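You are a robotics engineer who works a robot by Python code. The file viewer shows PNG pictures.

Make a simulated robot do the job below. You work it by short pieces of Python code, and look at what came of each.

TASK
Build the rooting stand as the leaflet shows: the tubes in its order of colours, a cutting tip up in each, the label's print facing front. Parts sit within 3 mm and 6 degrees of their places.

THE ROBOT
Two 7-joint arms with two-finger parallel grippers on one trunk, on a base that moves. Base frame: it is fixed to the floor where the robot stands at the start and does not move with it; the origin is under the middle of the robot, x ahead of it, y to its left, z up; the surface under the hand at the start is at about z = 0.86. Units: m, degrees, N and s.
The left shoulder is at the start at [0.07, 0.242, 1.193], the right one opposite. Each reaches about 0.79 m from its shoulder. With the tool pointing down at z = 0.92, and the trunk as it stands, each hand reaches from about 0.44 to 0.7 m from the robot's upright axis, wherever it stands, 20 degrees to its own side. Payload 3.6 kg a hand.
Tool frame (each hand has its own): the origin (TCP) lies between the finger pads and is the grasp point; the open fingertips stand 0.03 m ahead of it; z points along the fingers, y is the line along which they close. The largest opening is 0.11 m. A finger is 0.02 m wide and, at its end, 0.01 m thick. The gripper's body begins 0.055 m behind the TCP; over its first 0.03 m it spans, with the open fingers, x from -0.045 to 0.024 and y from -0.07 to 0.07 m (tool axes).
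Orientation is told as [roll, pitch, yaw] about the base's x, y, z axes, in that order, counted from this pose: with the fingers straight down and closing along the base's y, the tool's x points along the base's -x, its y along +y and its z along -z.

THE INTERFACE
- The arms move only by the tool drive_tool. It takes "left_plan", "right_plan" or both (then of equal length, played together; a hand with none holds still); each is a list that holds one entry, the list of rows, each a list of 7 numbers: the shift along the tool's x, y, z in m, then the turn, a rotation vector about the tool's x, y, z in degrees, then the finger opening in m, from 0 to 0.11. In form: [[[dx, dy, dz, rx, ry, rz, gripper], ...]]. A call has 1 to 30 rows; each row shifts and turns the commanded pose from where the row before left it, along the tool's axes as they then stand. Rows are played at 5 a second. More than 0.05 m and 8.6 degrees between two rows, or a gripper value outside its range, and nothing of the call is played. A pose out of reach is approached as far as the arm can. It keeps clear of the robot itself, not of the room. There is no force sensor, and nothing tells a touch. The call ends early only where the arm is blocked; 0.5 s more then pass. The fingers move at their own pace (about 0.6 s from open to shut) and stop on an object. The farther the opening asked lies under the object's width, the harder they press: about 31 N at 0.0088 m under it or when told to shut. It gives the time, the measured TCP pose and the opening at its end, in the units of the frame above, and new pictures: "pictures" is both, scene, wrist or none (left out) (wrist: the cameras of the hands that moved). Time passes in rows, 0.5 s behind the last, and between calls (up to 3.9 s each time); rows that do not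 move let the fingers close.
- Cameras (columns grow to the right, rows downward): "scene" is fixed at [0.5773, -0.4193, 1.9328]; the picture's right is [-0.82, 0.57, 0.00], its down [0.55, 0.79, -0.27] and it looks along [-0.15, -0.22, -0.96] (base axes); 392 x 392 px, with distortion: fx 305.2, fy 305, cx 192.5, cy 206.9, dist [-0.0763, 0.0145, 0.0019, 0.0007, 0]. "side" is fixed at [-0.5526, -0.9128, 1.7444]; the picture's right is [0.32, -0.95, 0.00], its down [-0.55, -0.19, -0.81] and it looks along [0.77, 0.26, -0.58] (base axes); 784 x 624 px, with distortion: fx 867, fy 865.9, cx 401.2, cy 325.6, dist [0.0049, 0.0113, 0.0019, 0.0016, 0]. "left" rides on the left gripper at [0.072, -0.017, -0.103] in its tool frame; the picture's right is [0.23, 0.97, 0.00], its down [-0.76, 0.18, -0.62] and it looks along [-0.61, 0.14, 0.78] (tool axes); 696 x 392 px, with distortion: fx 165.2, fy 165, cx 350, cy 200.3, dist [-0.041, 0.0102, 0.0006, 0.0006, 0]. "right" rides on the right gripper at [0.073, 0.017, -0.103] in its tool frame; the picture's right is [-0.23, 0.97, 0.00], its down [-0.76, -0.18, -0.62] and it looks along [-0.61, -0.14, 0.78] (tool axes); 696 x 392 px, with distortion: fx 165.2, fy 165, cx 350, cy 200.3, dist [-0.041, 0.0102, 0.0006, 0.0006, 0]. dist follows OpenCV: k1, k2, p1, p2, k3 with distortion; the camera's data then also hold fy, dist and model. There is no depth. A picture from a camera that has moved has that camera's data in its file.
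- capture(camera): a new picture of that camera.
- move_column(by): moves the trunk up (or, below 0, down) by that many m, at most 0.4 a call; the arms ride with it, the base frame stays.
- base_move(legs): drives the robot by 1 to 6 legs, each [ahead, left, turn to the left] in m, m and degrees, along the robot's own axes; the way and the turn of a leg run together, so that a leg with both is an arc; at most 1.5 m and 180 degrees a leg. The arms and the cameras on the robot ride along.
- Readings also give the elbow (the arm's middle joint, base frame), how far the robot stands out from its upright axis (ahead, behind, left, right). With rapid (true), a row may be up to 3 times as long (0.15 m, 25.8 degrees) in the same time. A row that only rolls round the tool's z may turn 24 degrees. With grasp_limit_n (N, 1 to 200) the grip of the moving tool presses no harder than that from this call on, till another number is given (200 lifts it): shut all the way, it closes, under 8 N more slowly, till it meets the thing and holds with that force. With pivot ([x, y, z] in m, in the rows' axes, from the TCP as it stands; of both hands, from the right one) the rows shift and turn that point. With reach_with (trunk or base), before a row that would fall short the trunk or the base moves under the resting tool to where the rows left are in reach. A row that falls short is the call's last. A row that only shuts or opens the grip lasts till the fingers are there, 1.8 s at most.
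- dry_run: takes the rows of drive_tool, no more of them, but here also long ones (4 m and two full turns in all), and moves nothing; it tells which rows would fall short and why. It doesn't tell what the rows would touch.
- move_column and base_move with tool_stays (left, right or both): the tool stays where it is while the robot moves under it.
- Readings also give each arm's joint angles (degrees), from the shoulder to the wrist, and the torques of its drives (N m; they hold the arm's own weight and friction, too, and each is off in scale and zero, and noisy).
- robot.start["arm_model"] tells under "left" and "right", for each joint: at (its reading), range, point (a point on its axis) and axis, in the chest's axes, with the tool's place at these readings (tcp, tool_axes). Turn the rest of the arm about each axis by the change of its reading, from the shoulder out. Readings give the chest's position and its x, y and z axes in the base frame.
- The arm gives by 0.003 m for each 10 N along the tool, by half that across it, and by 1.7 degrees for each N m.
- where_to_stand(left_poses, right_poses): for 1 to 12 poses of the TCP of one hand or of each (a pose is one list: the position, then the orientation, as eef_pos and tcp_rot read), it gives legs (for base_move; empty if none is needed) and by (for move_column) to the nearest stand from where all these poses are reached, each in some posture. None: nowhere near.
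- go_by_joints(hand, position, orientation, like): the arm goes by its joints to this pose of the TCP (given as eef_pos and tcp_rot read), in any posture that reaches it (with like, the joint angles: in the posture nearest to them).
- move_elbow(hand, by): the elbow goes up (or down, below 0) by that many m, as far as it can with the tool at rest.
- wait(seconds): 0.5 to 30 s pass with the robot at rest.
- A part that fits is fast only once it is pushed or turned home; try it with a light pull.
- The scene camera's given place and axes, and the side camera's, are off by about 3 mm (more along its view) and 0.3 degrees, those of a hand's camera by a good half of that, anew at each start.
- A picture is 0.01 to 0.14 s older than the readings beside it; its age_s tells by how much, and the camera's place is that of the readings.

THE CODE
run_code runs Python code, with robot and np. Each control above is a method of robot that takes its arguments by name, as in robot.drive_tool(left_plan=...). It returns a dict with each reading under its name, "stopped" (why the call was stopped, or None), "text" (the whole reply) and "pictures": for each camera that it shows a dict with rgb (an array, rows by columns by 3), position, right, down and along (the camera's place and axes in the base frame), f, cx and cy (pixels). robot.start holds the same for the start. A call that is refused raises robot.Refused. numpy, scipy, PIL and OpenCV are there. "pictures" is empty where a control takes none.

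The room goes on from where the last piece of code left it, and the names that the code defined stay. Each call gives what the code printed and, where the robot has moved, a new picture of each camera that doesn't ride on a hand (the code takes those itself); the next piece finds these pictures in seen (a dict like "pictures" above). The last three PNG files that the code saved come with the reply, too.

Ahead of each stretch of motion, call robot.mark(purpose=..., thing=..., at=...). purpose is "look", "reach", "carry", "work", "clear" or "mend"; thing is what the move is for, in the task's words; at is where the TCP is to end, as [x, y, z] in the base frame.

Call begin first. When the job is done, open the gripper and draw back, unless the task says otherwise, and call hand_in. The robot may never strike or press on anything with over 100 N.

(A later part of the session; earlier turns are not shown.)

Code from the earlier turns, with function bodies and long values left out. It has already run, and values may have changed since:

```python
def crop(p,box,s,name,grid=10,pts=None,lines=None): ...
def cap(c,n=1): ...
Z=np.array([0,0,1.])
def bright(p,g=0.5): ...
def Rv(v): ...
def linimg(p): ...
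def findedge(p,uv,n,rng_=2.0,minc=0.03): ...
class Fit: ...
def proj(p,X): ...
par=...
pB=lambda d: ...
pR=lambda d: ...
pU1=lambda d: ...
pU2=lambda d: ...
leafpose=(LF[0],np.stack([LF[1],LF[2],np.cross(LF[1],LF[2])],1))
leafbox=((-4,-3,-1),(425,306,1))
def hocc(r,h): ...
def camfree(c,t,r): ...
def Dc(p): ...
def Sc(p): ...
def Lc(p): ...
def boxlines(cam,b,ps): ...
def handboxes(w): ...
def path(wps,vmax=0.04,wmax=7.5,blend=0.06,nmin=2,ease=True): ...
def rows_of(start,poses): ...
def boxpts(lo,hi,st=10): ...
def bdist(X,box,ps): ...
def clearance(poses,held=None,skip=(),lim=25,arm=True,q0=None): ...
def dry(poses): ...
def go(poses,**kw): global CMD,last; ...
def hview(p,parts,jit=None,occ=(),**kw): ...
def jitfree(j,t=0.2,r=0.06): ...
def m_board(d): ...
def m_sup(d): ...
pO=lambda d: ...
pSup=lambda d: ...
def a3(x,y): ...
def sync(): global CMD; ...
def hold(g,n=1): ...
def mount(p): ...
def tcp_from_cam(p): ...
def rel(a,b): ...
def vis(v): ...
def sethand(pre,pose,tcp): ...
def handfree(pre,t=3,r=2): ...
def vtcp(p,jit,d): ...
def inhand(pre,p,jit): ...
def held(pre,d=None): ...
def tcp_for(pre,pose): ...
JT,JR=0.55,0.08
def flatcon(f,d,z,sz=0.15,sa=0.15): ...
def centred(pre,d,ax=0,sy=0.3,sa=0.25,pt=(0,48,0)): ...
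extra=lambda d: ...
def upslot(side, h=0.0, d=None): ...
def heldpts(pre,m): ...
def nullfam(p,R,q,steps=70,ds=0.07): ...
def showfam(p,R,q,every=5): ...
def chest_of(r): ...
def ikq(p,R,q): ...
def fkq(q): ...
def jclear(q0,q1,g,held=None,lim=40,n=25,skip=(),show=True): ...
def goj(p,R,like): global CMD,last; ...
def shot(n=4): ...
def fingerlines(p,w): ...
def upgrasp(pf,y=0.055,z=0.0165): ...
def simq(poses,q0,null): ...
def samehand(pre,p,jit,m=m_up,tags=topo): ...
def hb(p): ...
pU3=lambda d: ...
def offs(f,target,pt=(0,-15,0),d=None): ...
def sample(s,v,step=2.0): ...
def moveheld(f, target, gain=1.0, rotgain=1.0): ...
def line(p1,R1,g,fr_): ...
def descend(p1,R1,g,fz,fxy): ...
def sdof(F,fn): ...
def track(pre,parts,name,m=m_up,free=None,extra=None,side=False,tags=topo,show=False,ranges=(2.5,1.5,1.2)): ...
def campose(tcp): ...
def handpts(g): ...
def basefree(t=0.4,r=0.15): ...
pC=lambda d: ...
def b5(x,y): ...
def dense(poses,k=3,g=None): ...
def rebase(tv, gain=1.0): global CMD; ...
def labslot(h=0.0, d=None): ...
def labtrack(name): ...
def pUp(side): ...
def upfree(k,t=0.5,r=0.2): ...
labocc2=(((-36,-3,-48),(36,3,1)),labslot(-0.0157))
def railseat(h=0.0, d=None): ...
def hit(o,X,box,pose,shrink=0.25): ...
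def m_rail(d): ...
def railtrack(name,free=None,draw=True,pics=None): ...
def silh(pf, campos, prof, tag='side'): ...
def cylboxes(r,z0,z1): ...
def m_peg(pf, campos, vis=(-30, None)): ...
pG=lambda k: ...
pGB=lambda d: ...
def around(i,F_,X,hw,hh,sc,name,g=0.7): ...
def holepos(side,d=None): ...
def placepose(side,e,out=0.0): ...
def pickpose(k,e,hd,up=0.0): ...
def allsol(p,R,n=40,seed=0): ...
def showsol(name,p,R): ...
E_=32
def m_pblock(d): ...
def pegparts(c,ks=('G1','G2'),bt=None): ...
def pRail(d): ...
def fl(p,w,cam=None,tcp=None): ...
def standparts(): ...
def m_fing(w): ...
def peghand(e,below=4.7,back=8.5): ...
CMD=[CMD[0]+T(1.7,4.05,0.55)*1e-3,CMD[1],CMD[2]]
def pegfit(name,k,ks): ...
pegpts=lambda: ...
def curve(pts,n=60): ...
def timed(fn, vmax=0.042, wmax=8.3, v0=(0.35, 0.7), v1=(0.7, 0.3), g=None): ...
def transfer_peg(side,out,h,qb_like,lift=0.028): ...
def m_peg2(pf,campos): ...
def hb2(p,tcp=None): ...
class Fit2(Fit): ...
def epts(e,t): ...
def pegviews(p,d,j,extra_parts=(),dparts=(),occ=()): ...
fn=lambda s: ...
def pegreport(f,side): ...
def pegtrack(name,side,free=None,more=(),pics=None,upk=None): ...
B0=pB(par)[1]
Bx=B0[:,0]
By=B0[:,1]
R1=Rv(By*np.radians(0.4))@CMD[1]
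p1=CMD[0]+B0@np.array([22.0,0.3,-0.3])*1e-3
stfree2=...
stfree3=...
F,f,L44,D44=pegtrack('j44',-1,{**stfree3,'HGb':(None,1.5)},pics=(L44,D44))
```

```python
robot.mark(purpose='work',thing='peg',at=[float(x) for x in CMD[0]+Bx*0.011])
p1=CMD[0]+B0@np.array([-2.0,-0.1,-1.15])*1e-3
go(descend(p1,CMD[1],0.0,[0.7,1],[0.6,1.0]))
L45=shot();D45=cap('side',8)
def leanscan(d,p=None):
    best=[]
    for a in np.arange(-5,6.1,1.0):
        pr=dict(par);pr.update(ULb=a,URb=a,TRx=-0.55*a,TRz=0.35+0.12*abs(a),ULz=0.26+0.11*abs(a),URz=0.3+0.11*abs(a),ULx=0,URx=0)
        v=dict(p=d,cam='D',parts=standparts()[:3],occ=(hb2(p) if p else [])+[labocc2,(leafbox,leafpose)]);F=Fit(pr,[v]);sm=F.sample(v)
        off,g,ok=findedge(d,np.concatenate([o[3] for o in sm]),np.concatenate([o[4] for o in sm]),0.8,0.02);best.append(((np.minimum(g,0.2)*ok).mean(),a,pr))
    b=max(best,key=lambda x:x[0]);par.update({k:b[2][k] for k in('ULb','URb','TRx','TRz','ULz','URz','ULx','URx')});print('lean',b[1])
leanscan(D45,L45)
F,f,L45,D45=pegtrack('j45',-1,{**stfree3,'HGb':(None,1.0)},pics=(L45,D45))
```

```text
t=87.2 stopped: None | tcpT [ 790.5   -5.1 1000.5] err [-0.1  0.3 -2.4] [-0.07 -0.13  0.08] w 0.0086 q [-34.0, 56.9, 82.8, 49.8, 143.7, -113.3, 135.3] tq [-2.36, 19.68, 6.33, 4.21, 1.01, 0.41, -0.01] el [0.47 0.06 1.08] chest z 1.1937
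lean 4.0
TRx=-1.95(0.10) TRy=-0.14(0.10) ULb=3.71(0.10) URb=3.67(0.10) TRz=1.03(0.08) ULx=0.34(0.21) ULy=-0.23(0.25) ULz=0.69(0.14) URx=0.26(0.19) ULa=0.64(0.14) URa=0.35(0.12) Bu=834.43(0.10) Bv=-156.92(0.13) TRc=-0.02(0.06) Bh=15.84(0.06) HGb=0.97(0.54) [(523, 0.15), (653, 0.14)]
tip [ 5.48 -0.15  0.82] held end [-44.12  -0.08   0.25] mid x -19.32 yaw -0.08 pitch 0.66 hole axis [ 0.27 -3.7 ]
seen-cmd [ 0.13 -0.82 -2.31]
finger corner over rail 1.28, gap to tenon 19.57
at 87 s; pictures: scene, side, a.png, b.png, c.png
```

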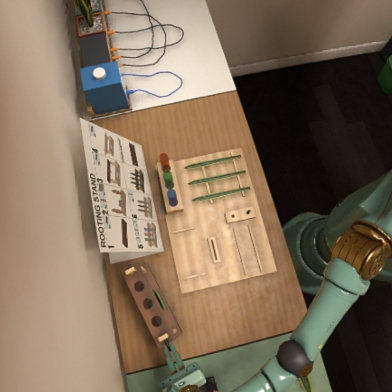

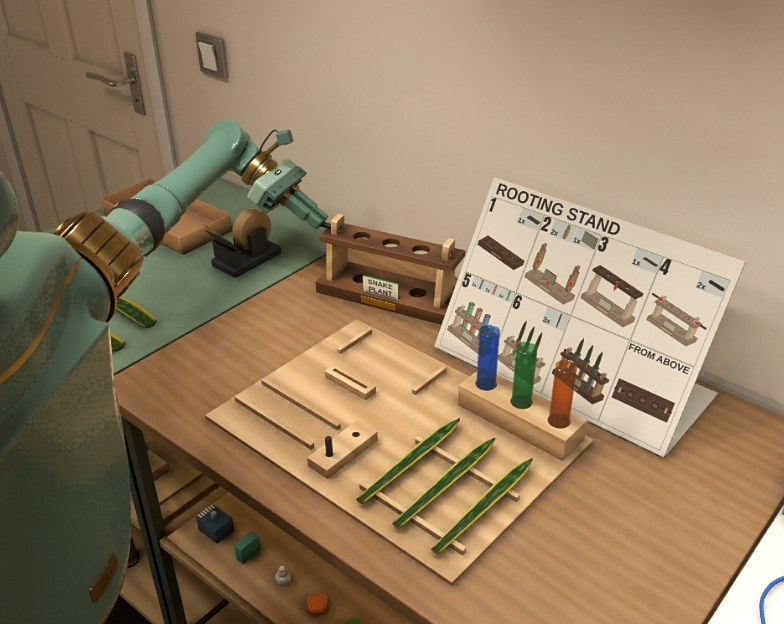

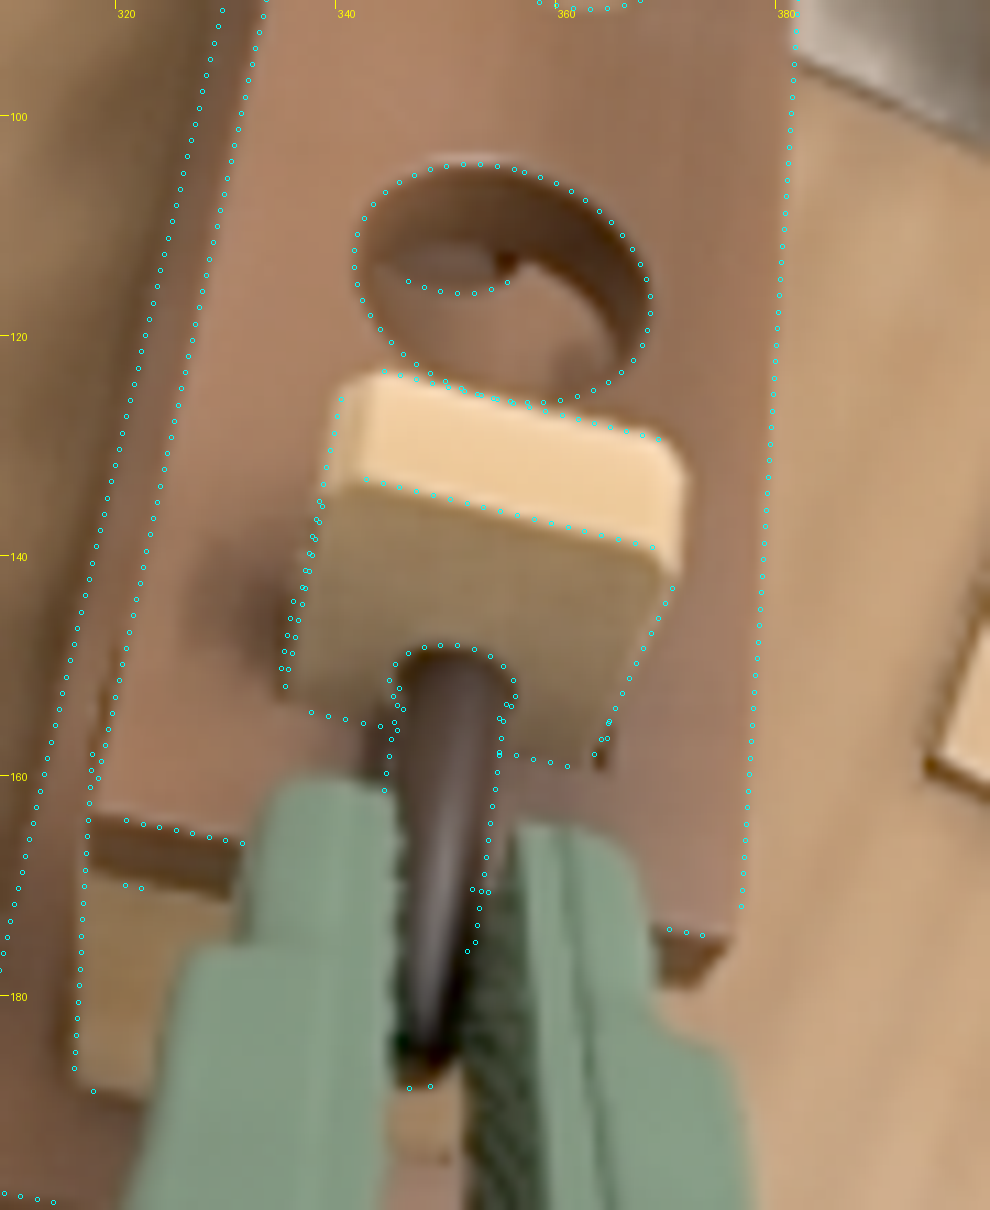

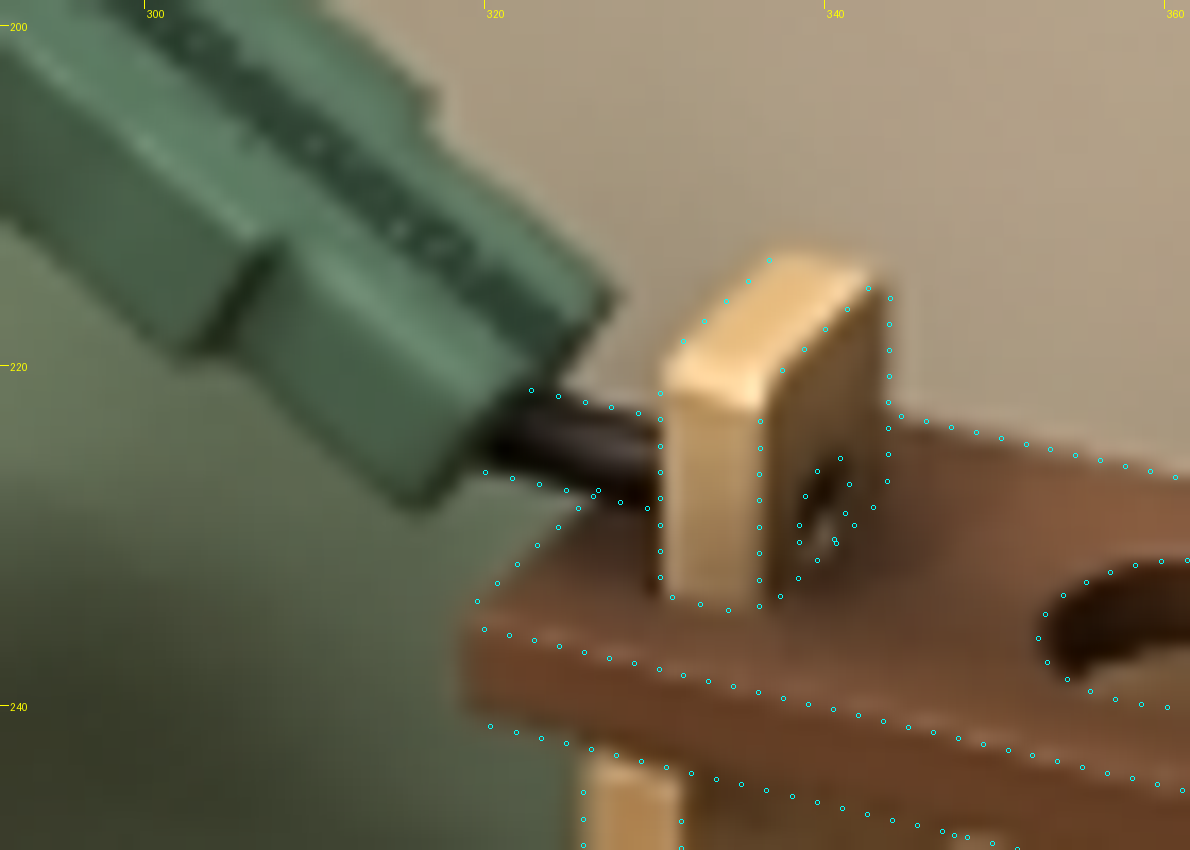

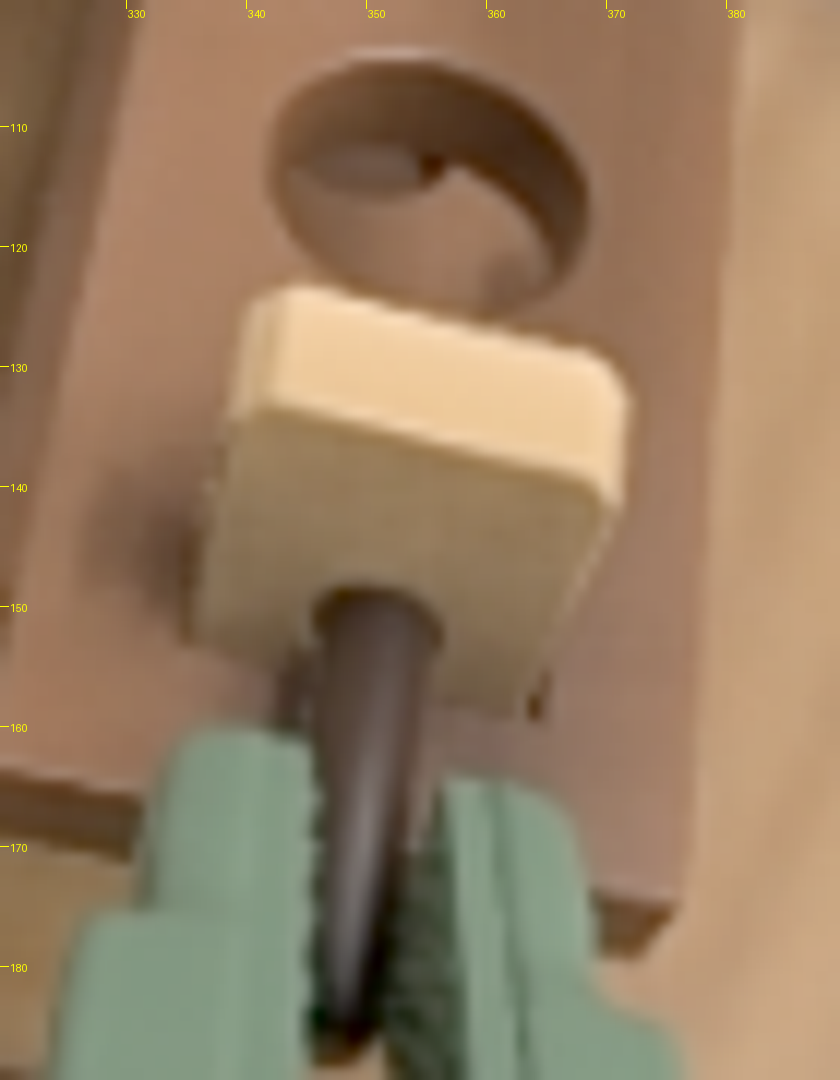

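```python
p1=CMD[0]+B0@np.array([-0.5,0.15,-0.6])*1e-3
go(descend(p1,CMD[1],0.0,[0.5,1,1],[0.5,1,1.0]),grasp_limit_n=2)
L46=shot();D46=cap('side',8)
leanscan(D46,L46)
F,f,L46,D46=pegtrack('j46',-1,{**stfree3,'HGb':(None,1.0)},pics=(L46,D46))
```

```text
t=88.3 stopped: None | tcpT [ 791.7   -3.8 1000.3] err [ 1.1  1.  -2. ] [-0.09  0.31  0.1 ] w 0.0095 q [-34.0, 57.4, 82.6, 48.7, 144.0, -113.7, 135.2] tq [-2.26, 18.87, 5.75, 4.18, 0.69, 0.52, 0.02] el [0.47 0.06 1.08] chest z 1.1937
lean 3.0
TRx=-1.54(0.10) TRy=-0.14(0.10) ULb=3.11(0.10) URb=2.98(0.10) TRz=0.87(0.09) ULx=0.34(0.21) ULy=-0.11(0.25) ULz=0.62(0.14) URx=0.36(0.19) ULa=0.52(0.14) URa=0.38(0.12) Bu=834.43(0.10) Bv=-156.88(0.13) TRc=0.06(0.06) Bh=15.82(0.06) HGb=2.30(0.52) [(522, 0.15), (657, 0.15)]
tip [ 5.48 -0.01  1.01] held end [-44.09  -0.    -0.54] mid x -19.31 yaw -0.01 pitch 1.79 hole axis [ 0.26 -3.1 ]
seen-cmd [-0.33 -0.4  -2.48]
finger corner over rail 0.62, gap to tenon 19.50
at 88 s; pictures: scene, side, a.png, b.png, c.png
```

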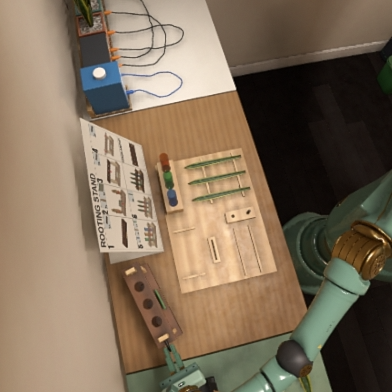

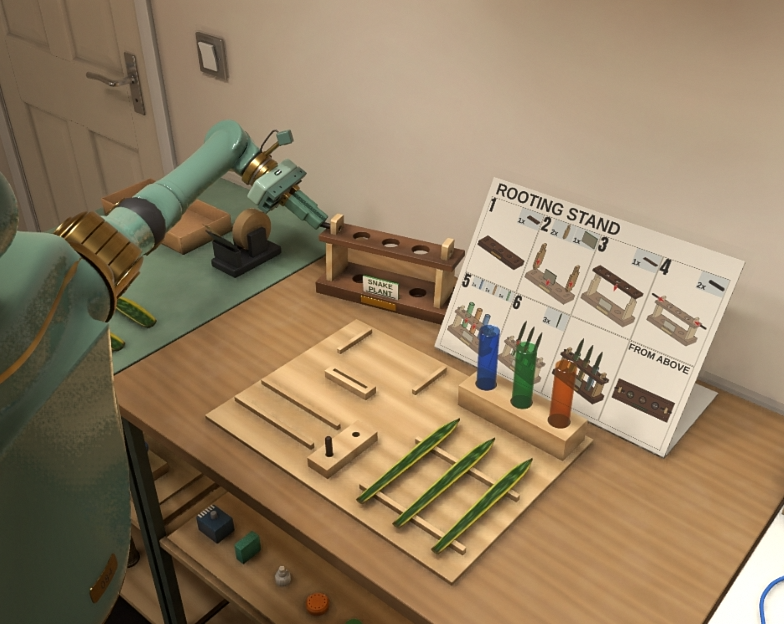

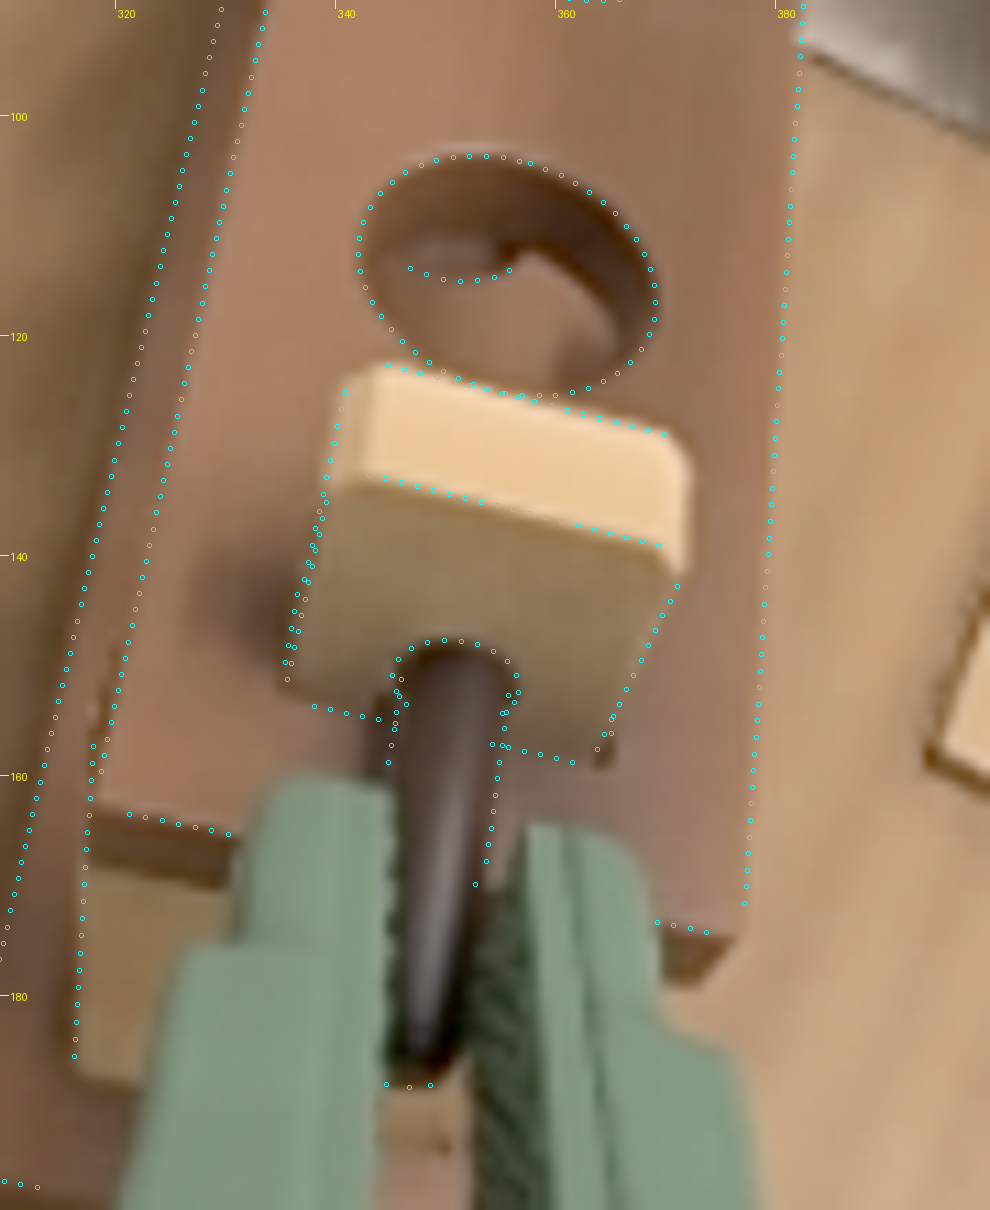

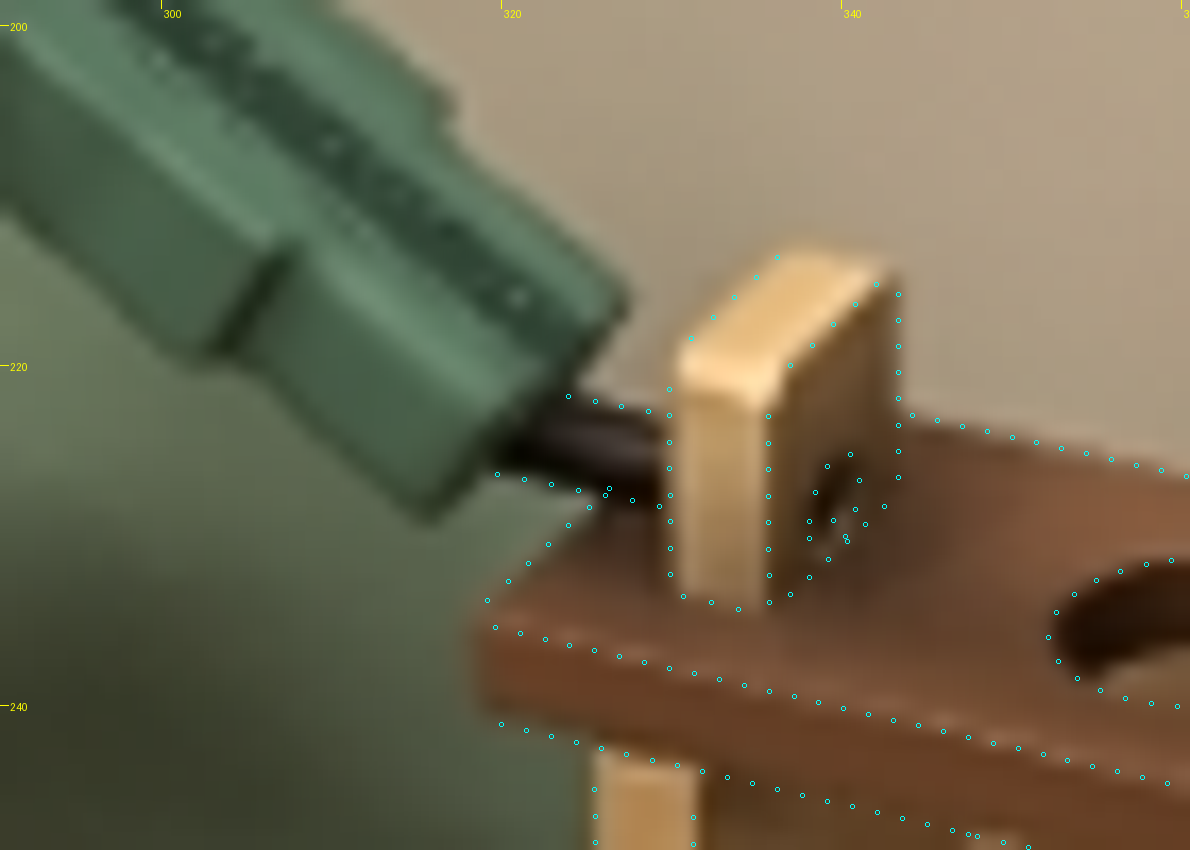

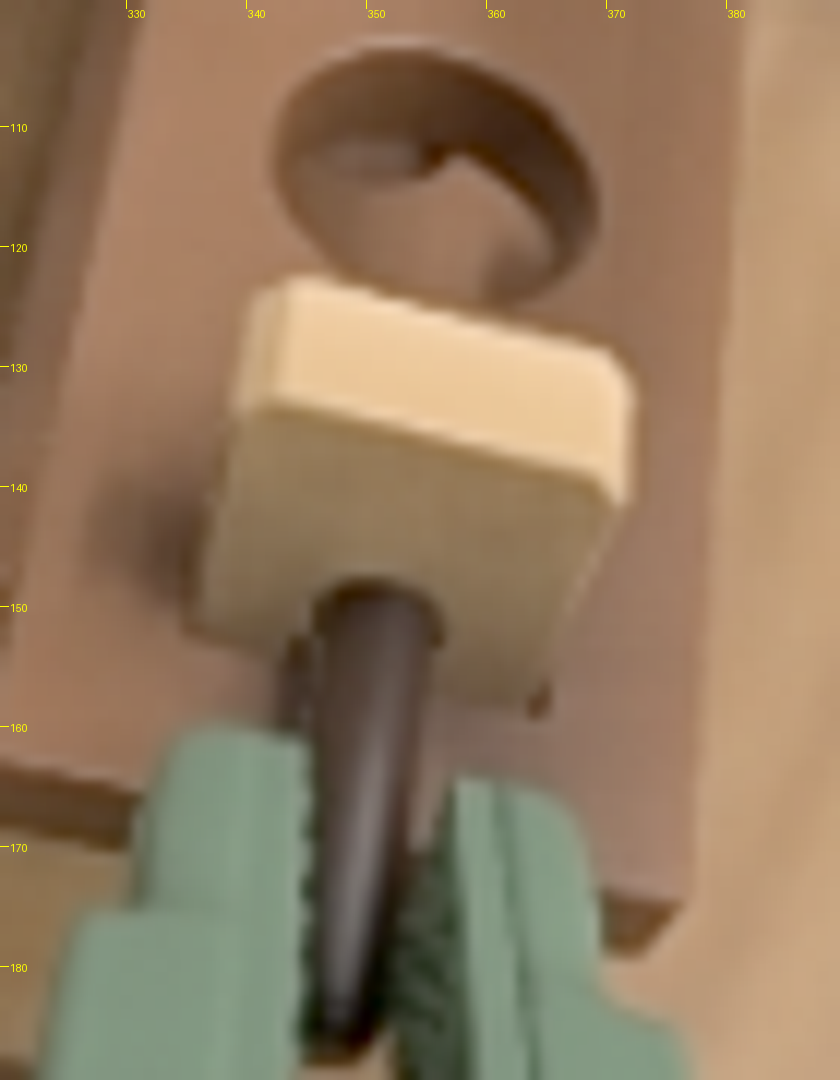

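```python
p1=CMD[0]+B0@np.array([0.0,0.0,1.7])*1e-3
go(descend(p1,CMD[1],0.0,[0.5,1,1],[0.5,1,1.0]),grasp_limit_n=1)
L47=shot();D47=cap('side',8)
leanscan(D47,L47)
F,f,L47,D47=pegtrack('j47',-1,{**stfree3,'HGb':(None,1.5)},pics=(L47,D47))
```

```text
t=89.0 stopped: None | tcpT [792.1  -3.2 999.9] err [ 1.5  1.6 -4.1] [-0.09  0.31  0.1 ] w 0.0096 q [-33.9, 57.8, 82.5, 47.8, 144.1, -114.0, 135.0] tq [-1.92, 19.3, 5.71, 4.29, 0.7, 0.66, 0.02] el [0.48 0.05 1.08] chest z 1.1937
lean 3.0
TRx=-1.49(0.10) TRy=-0.09(0.10) ULb=2.89(0.10) URb=2.84(0.10) TRz=1.12(0.08) ULx=0.33(0.21) ULy=-0.14(0.24) ULz=0.83(0.14) URx=0.33(0.19) ULa=0.11(0.13) URa=0.49(0.12) Bu=834.41(0.10) Bv=-156.93(0.13) TRc=0.17(0.06) Bh=15.82(0.06) HGb=2.60(0.57) [(527, 0.14), (660, 0.14)]
tip [5.56 0.25 1.15] held end [-44.     0.28  -0.67] mid x -19.22 yaw -0.03 pitch 2.11 hole axis [ 0.25 -2.89]
seen-cmd [-0.58  0.51 -4.07]
finger corner over rail 0.47, gap to tenon 19.41
at 89 s; pictures: scene, side, a.png, b.png, c.png
```

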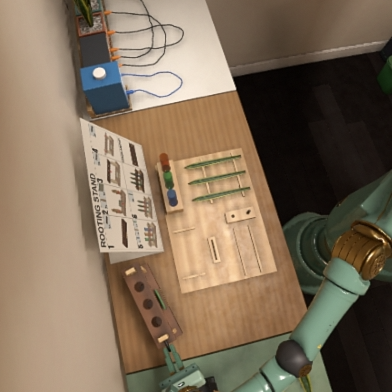

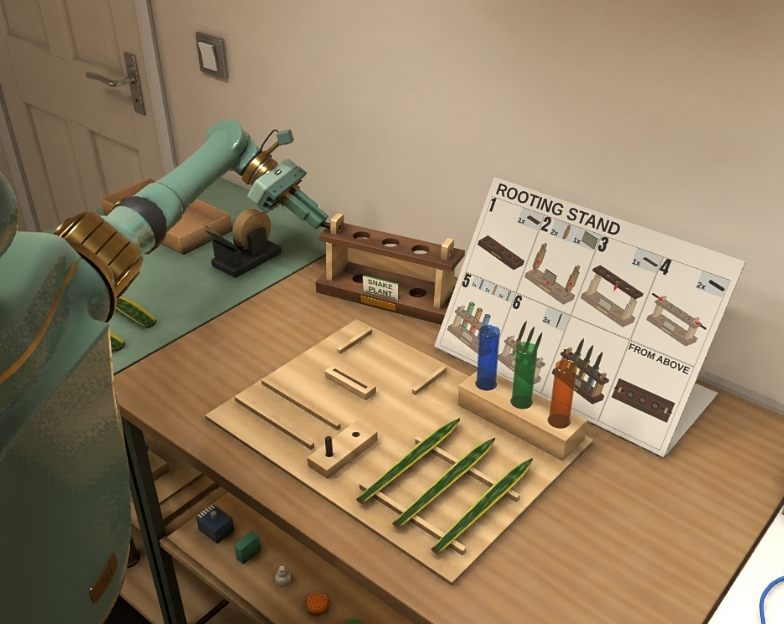

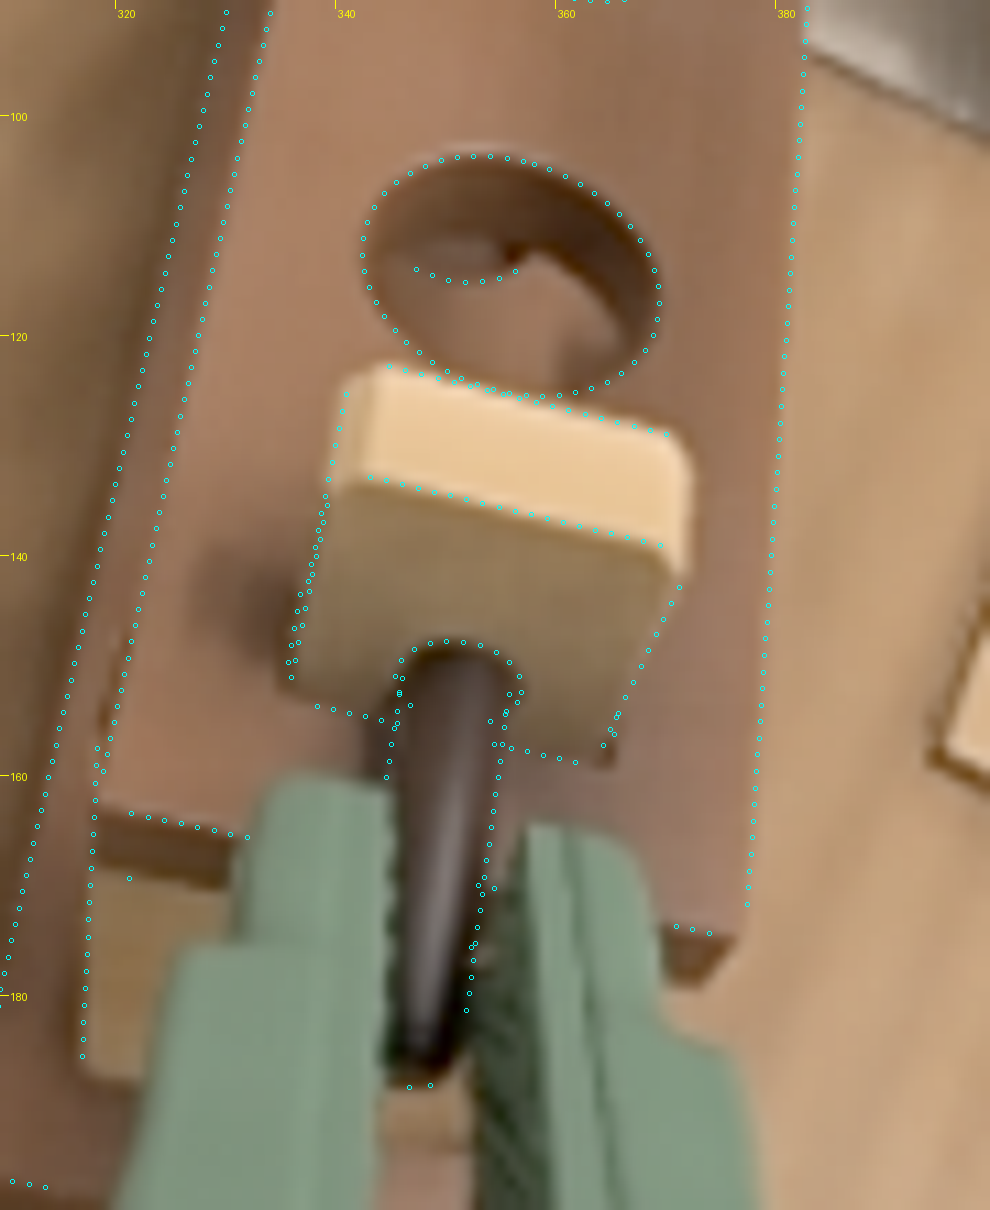

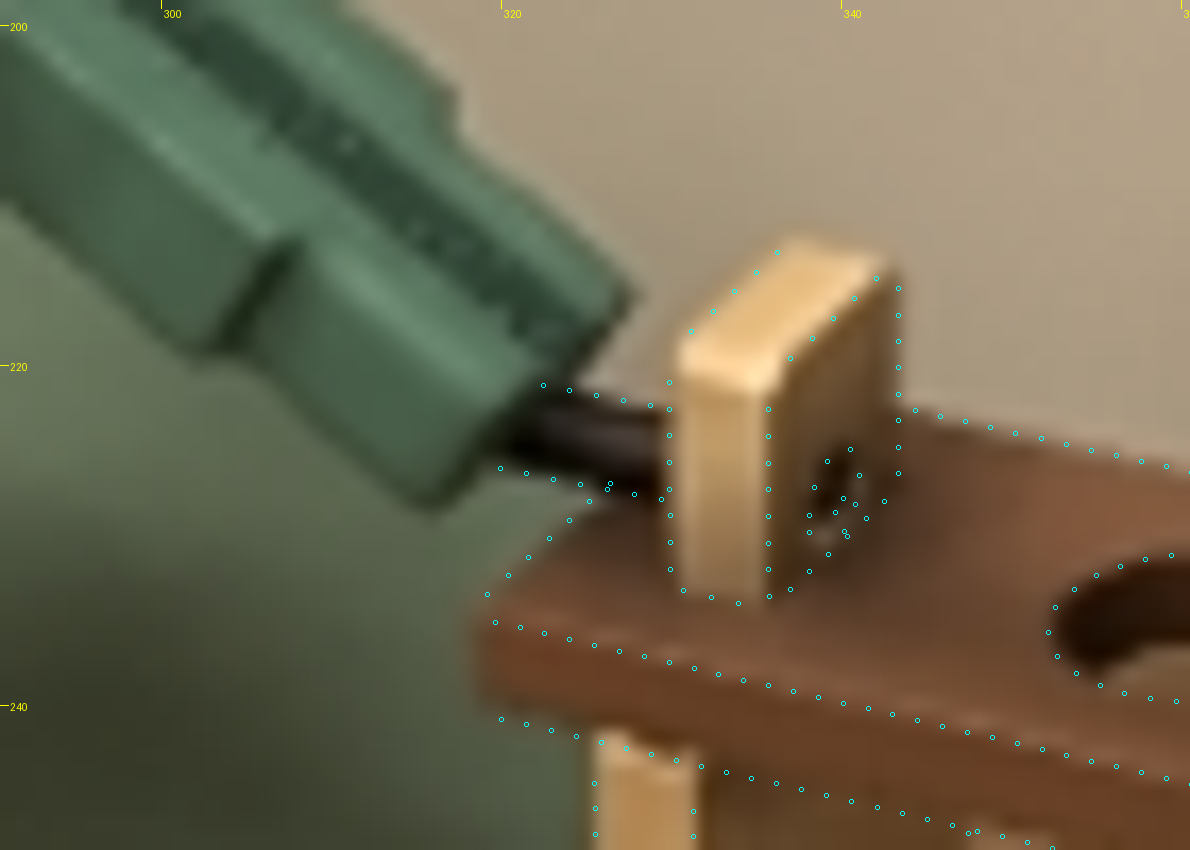

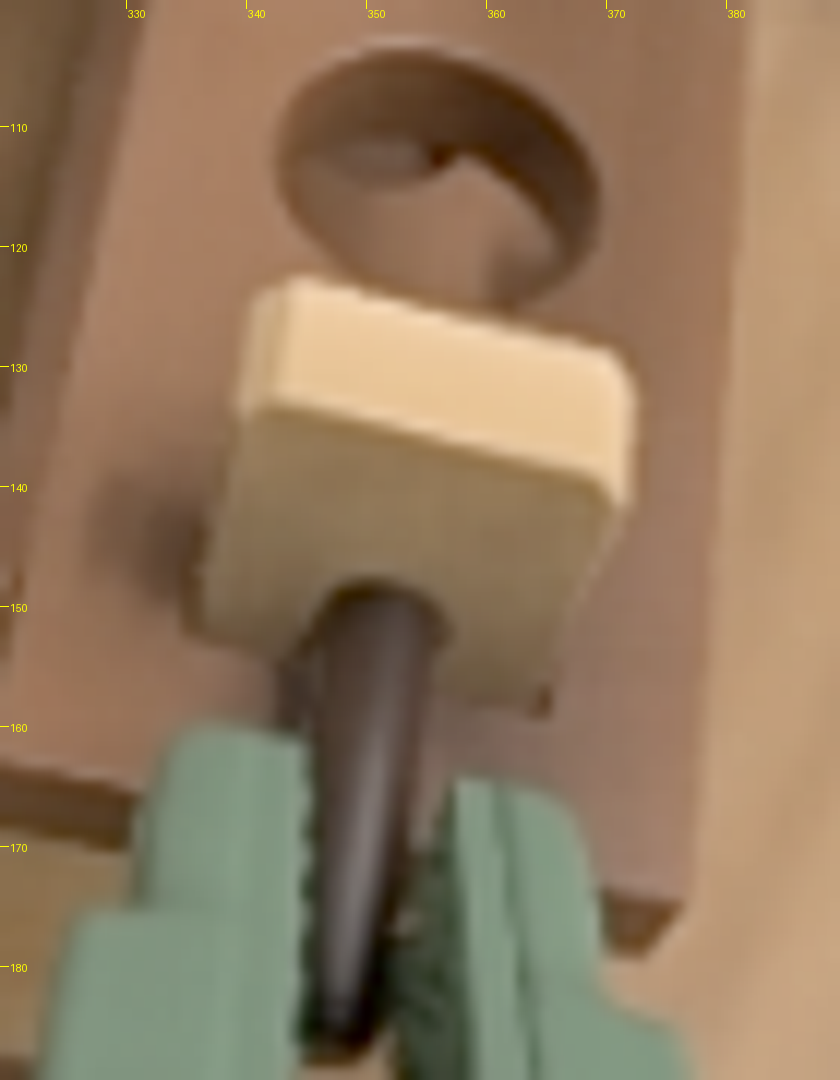

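```python
p_=CMD[0].copy();p1=p_+B0@np.array([-23.0,-0.3,1.0])*1e-3
robot.mark(purpose='mend',thing='peg',at=[float(x) for x in p1])
go([(p_,CMD[1],0.02)]+[(p_+(p1-p_)*s,CMD[1],0.02) for s in(0.05,0.35,0.75,1.0)],grasp_limit_n=200)
L48=shot();D48=cap('side',8)
leanscan(D48,L48)
crop(bright(L48,0.6),(310,95,400,200),11,'a.png');crop(D48,(285,195,365,250),15,'b.png')
```

```text
t=90.6 stopped: None | tcpT [ 786.6   18.6 1000.3] err [ 2.6  1.4 -4.7] [-0.09  0.31  0.1 ] w 0.0204 q [-36.2, 58.7, 85.4, 43.0, 146.3, -117.9, 133.7] tq [-2.37, 20.12, 5.37, 4.28, 0.91, 0.52, 0.01] el [0.48 0.06 1.09] chest z 1.1937
lean 0.0
at 91 s; pictures: scene, side, a.png, b.png
```

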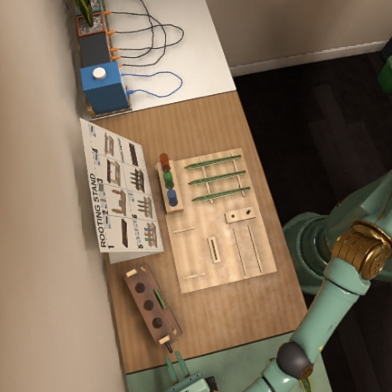

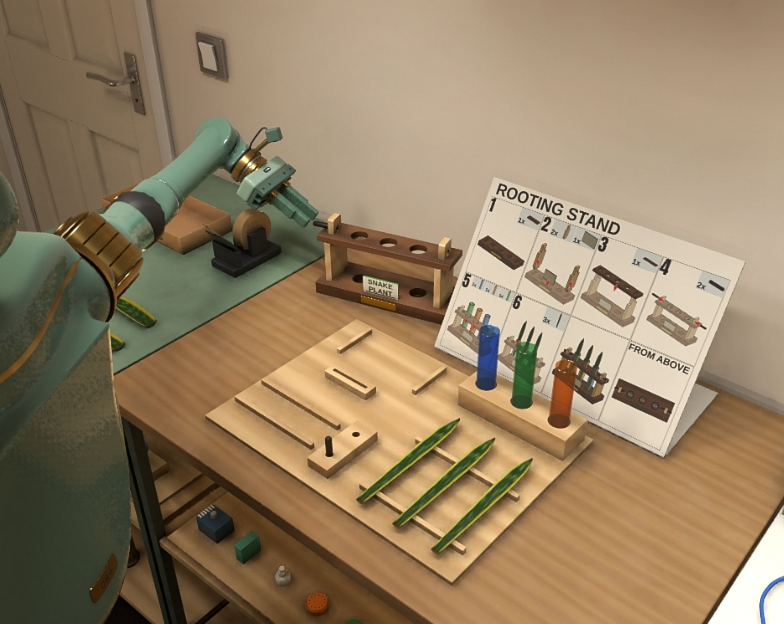

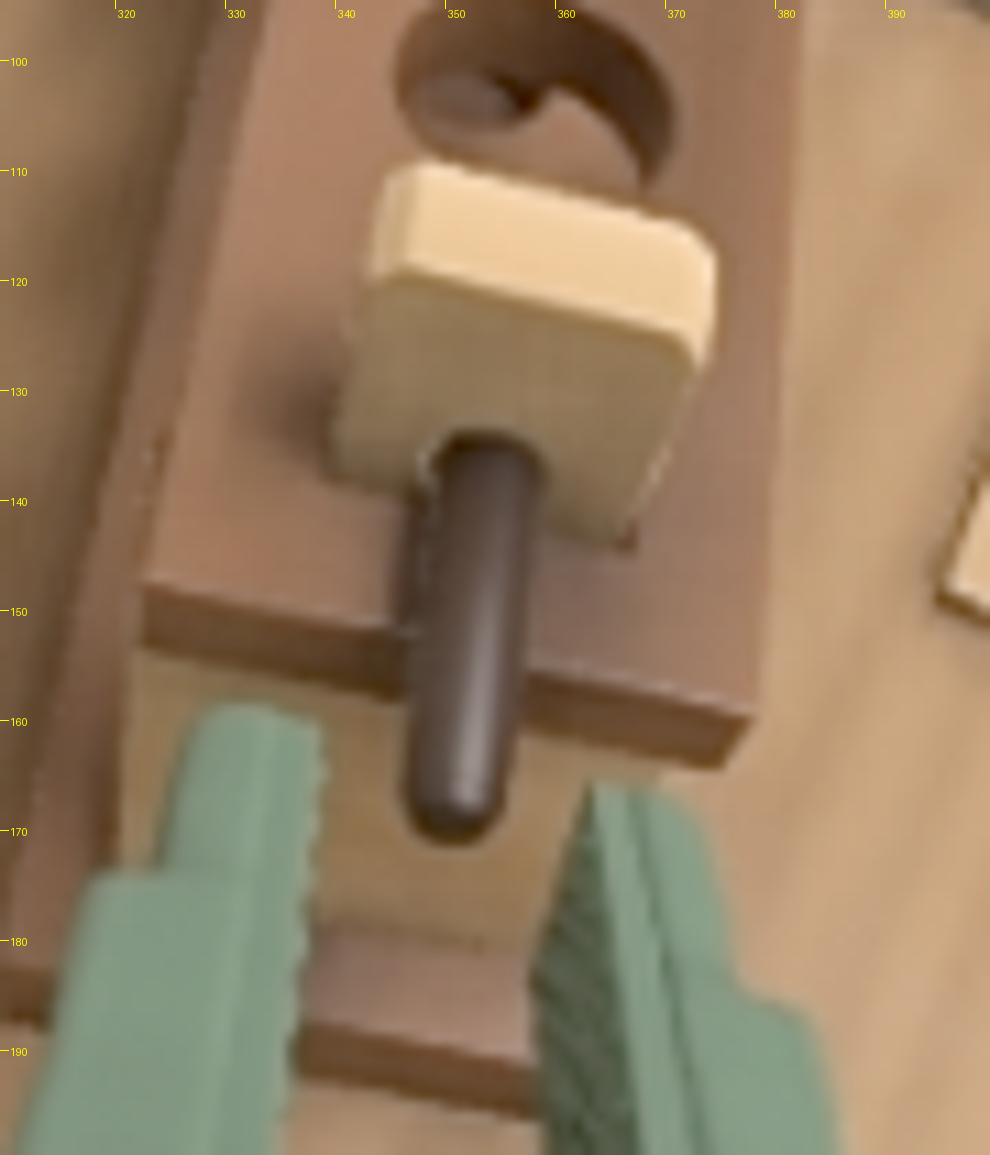

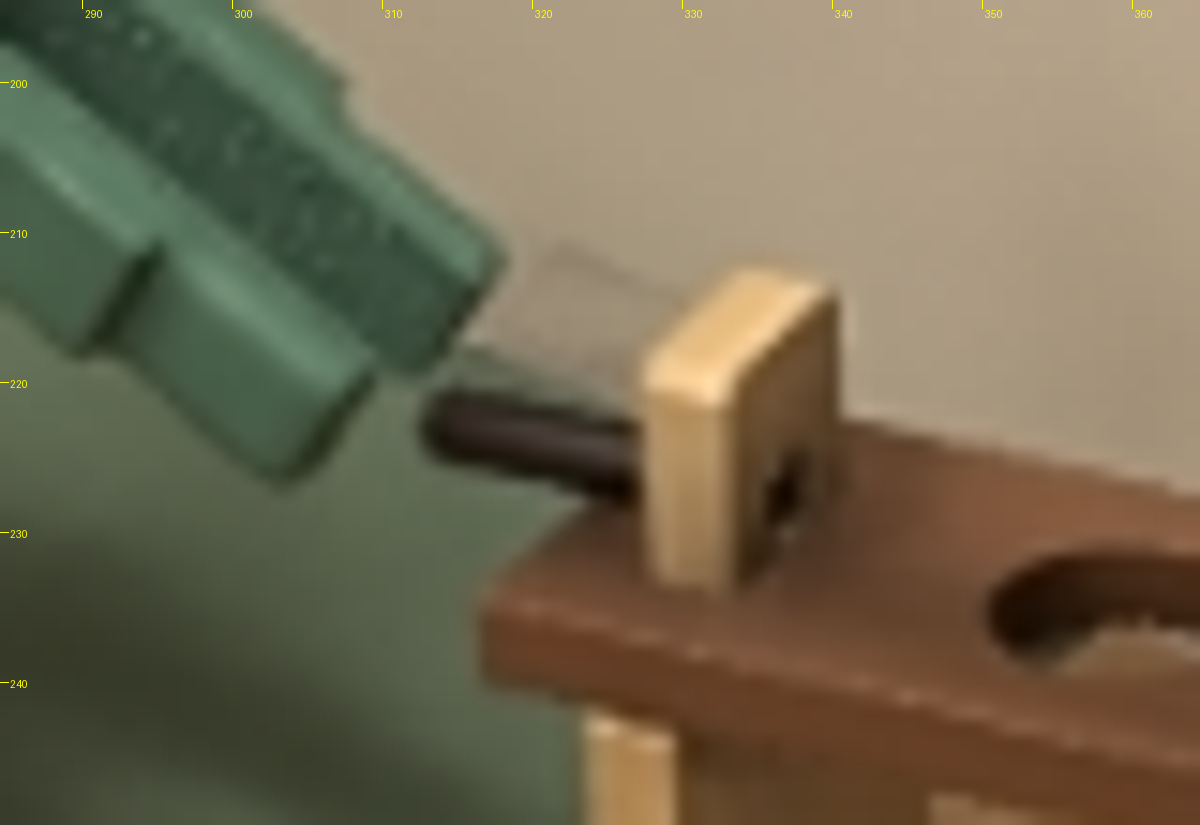

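```python
def pPeg(side):
    k='PL' if side<0 else 'PR'
    def f(d):
        B=pB(d)[1];dr=B@np.array([1,np.radians(d[k+'c']),np.radians(d[k+'p'])]);dr/=np.linalg.norm(dr)
        p=holepos(side,d)+B@np.array([0,d[k+'y'],d[k+'z']])*1e-3+dr*(d[k+'x']-d['gL']/2)*1e-3
        z=-dr;y=np.cross(Z,dr);y/=np.linalg.norm(y);return p,np.stack([np.cross(y,z),y,z],1)
    return f
def pegrest(name,side,pics=None,free=None,others=()):
    p,d=pics or (shot(),cap('side',8));j=name+'_';H=hb2(p);k='PL' if side<0 else 'PR';f=pPeg(side);oc=[labocc2,(leafbox,leafpose)]
    pt=lambda c:[(m_peg2(pPeg(s),c['position']),pPeg(s),None) for s in (side,)+tuple(others)]
    v=hview(p,pt(Lc(p))+standparts(),j,minc=0.02,gfull=0.08);v['occ']=H[:3]+H[4:]+oc
    vd=dict(p=d,cam='D',parts=pt(Dc(d))+standparts(),occ=H+oc,w=1.3)
    F=Fit2(par,[v,vd]);F.run({**jitfree(j,JT,JR),**stfree3,k+'x':(None,3),k+'y':(0,0.6),k+'z':(0,1),k+'c':(0,2),k+'p':(0,2),**(free or {})},ranges=(2.5,1.5,1.2),show=False)
    print(' '.join('%s=%.2f(%.2f)'%(k,par[k],F.sd[k]) for k in F.names if not k.startswith('j')),[(len(r),round(float(np.median(np.abs(r))),2)) for r in F.res(par,True) if len(r)])
    pegreport(f,side);tv=vtcp(p,j,par);B=pB(par)[1];print('seen-cmd',(B.T@(tv[0]-CMD[0])*1e3).round(2))
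    c=tv[0]+tv[1]@np.array([-9.6,0,30.3])*1e-3;c2=tv[0]+tv[1]@np.array([9.6,0,30.3])*1e-3
    rim=tv[1].T@(f(par)[0]+Z*0.0035-tv[0])*1e3
    print('finger corner over rail %.2f, gap to tenon %.2f'%((c-pRail(par)[0])[2]*1e3,(holepos(side)-c2)@Bx*1e3-5.93),'peg rim in tool',rim.round(2),'way to touch %.2f'%((rim[2]-30.3)/np.cos(np.radians(E_))))
    F.draw(0,(310,90,400,200),11,'a.png',g=0.6);uv=proj(Dc(d),holepos(side)[None])[0].astype(int);F.draw(1,(uv[0]-45,uv[1]-28,uv[0]+30,uv[1]+22),16,'b.png')
    return F,p,d
par.update(PLx=-19.3,PLy=0.,PLz=0.,PLc=0.,PLp=0.,PRx=-19.3,PRy=0.,PRz=0.,PRc=0.,PRp=0.)
F,_,_=pegrest('j48',-1,(L48,D48))
```

```text
TRx=0.09(0.10) TRy=-0.07(0.11) ULb=0.22(0.11) URb=0.25(0.10) TRz=0.41(0.09) ULx=0.05(0.22) ULy=-0.07(0.27) ULz=0.30(0.14) URx=-0.08(0.19) ULa=0.28(0.15) URa=0.58(0.13) Bu=834.49(0.10) Bv=-156.96(0.13) TRc=0.14(0.06) Bh=15.86(0.06) PLx=-18.69(0.17) PLy=-0.33(0.25) PLz=0.66(0.40) PLc=0.74(0.50) PLp=1.68(0.78) [(523, 0.15), (669, 0.15)]
tip [ 6.11 -0.25  0.84] held end [-43.47  -0.9   -0.62] mid x -18.68 yaw 0.74 pitch 1.68 hole axis [ 0.25 -0.22]
seen-cmd [-1.11  1.41 -4.53]
finger corner over rail 1.74, gap to tenon 38.15 peg rim in tool [ 2.03  1.73 35.84] way to touch 6.53
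at 91 s; pictures: a.png, b.png
```

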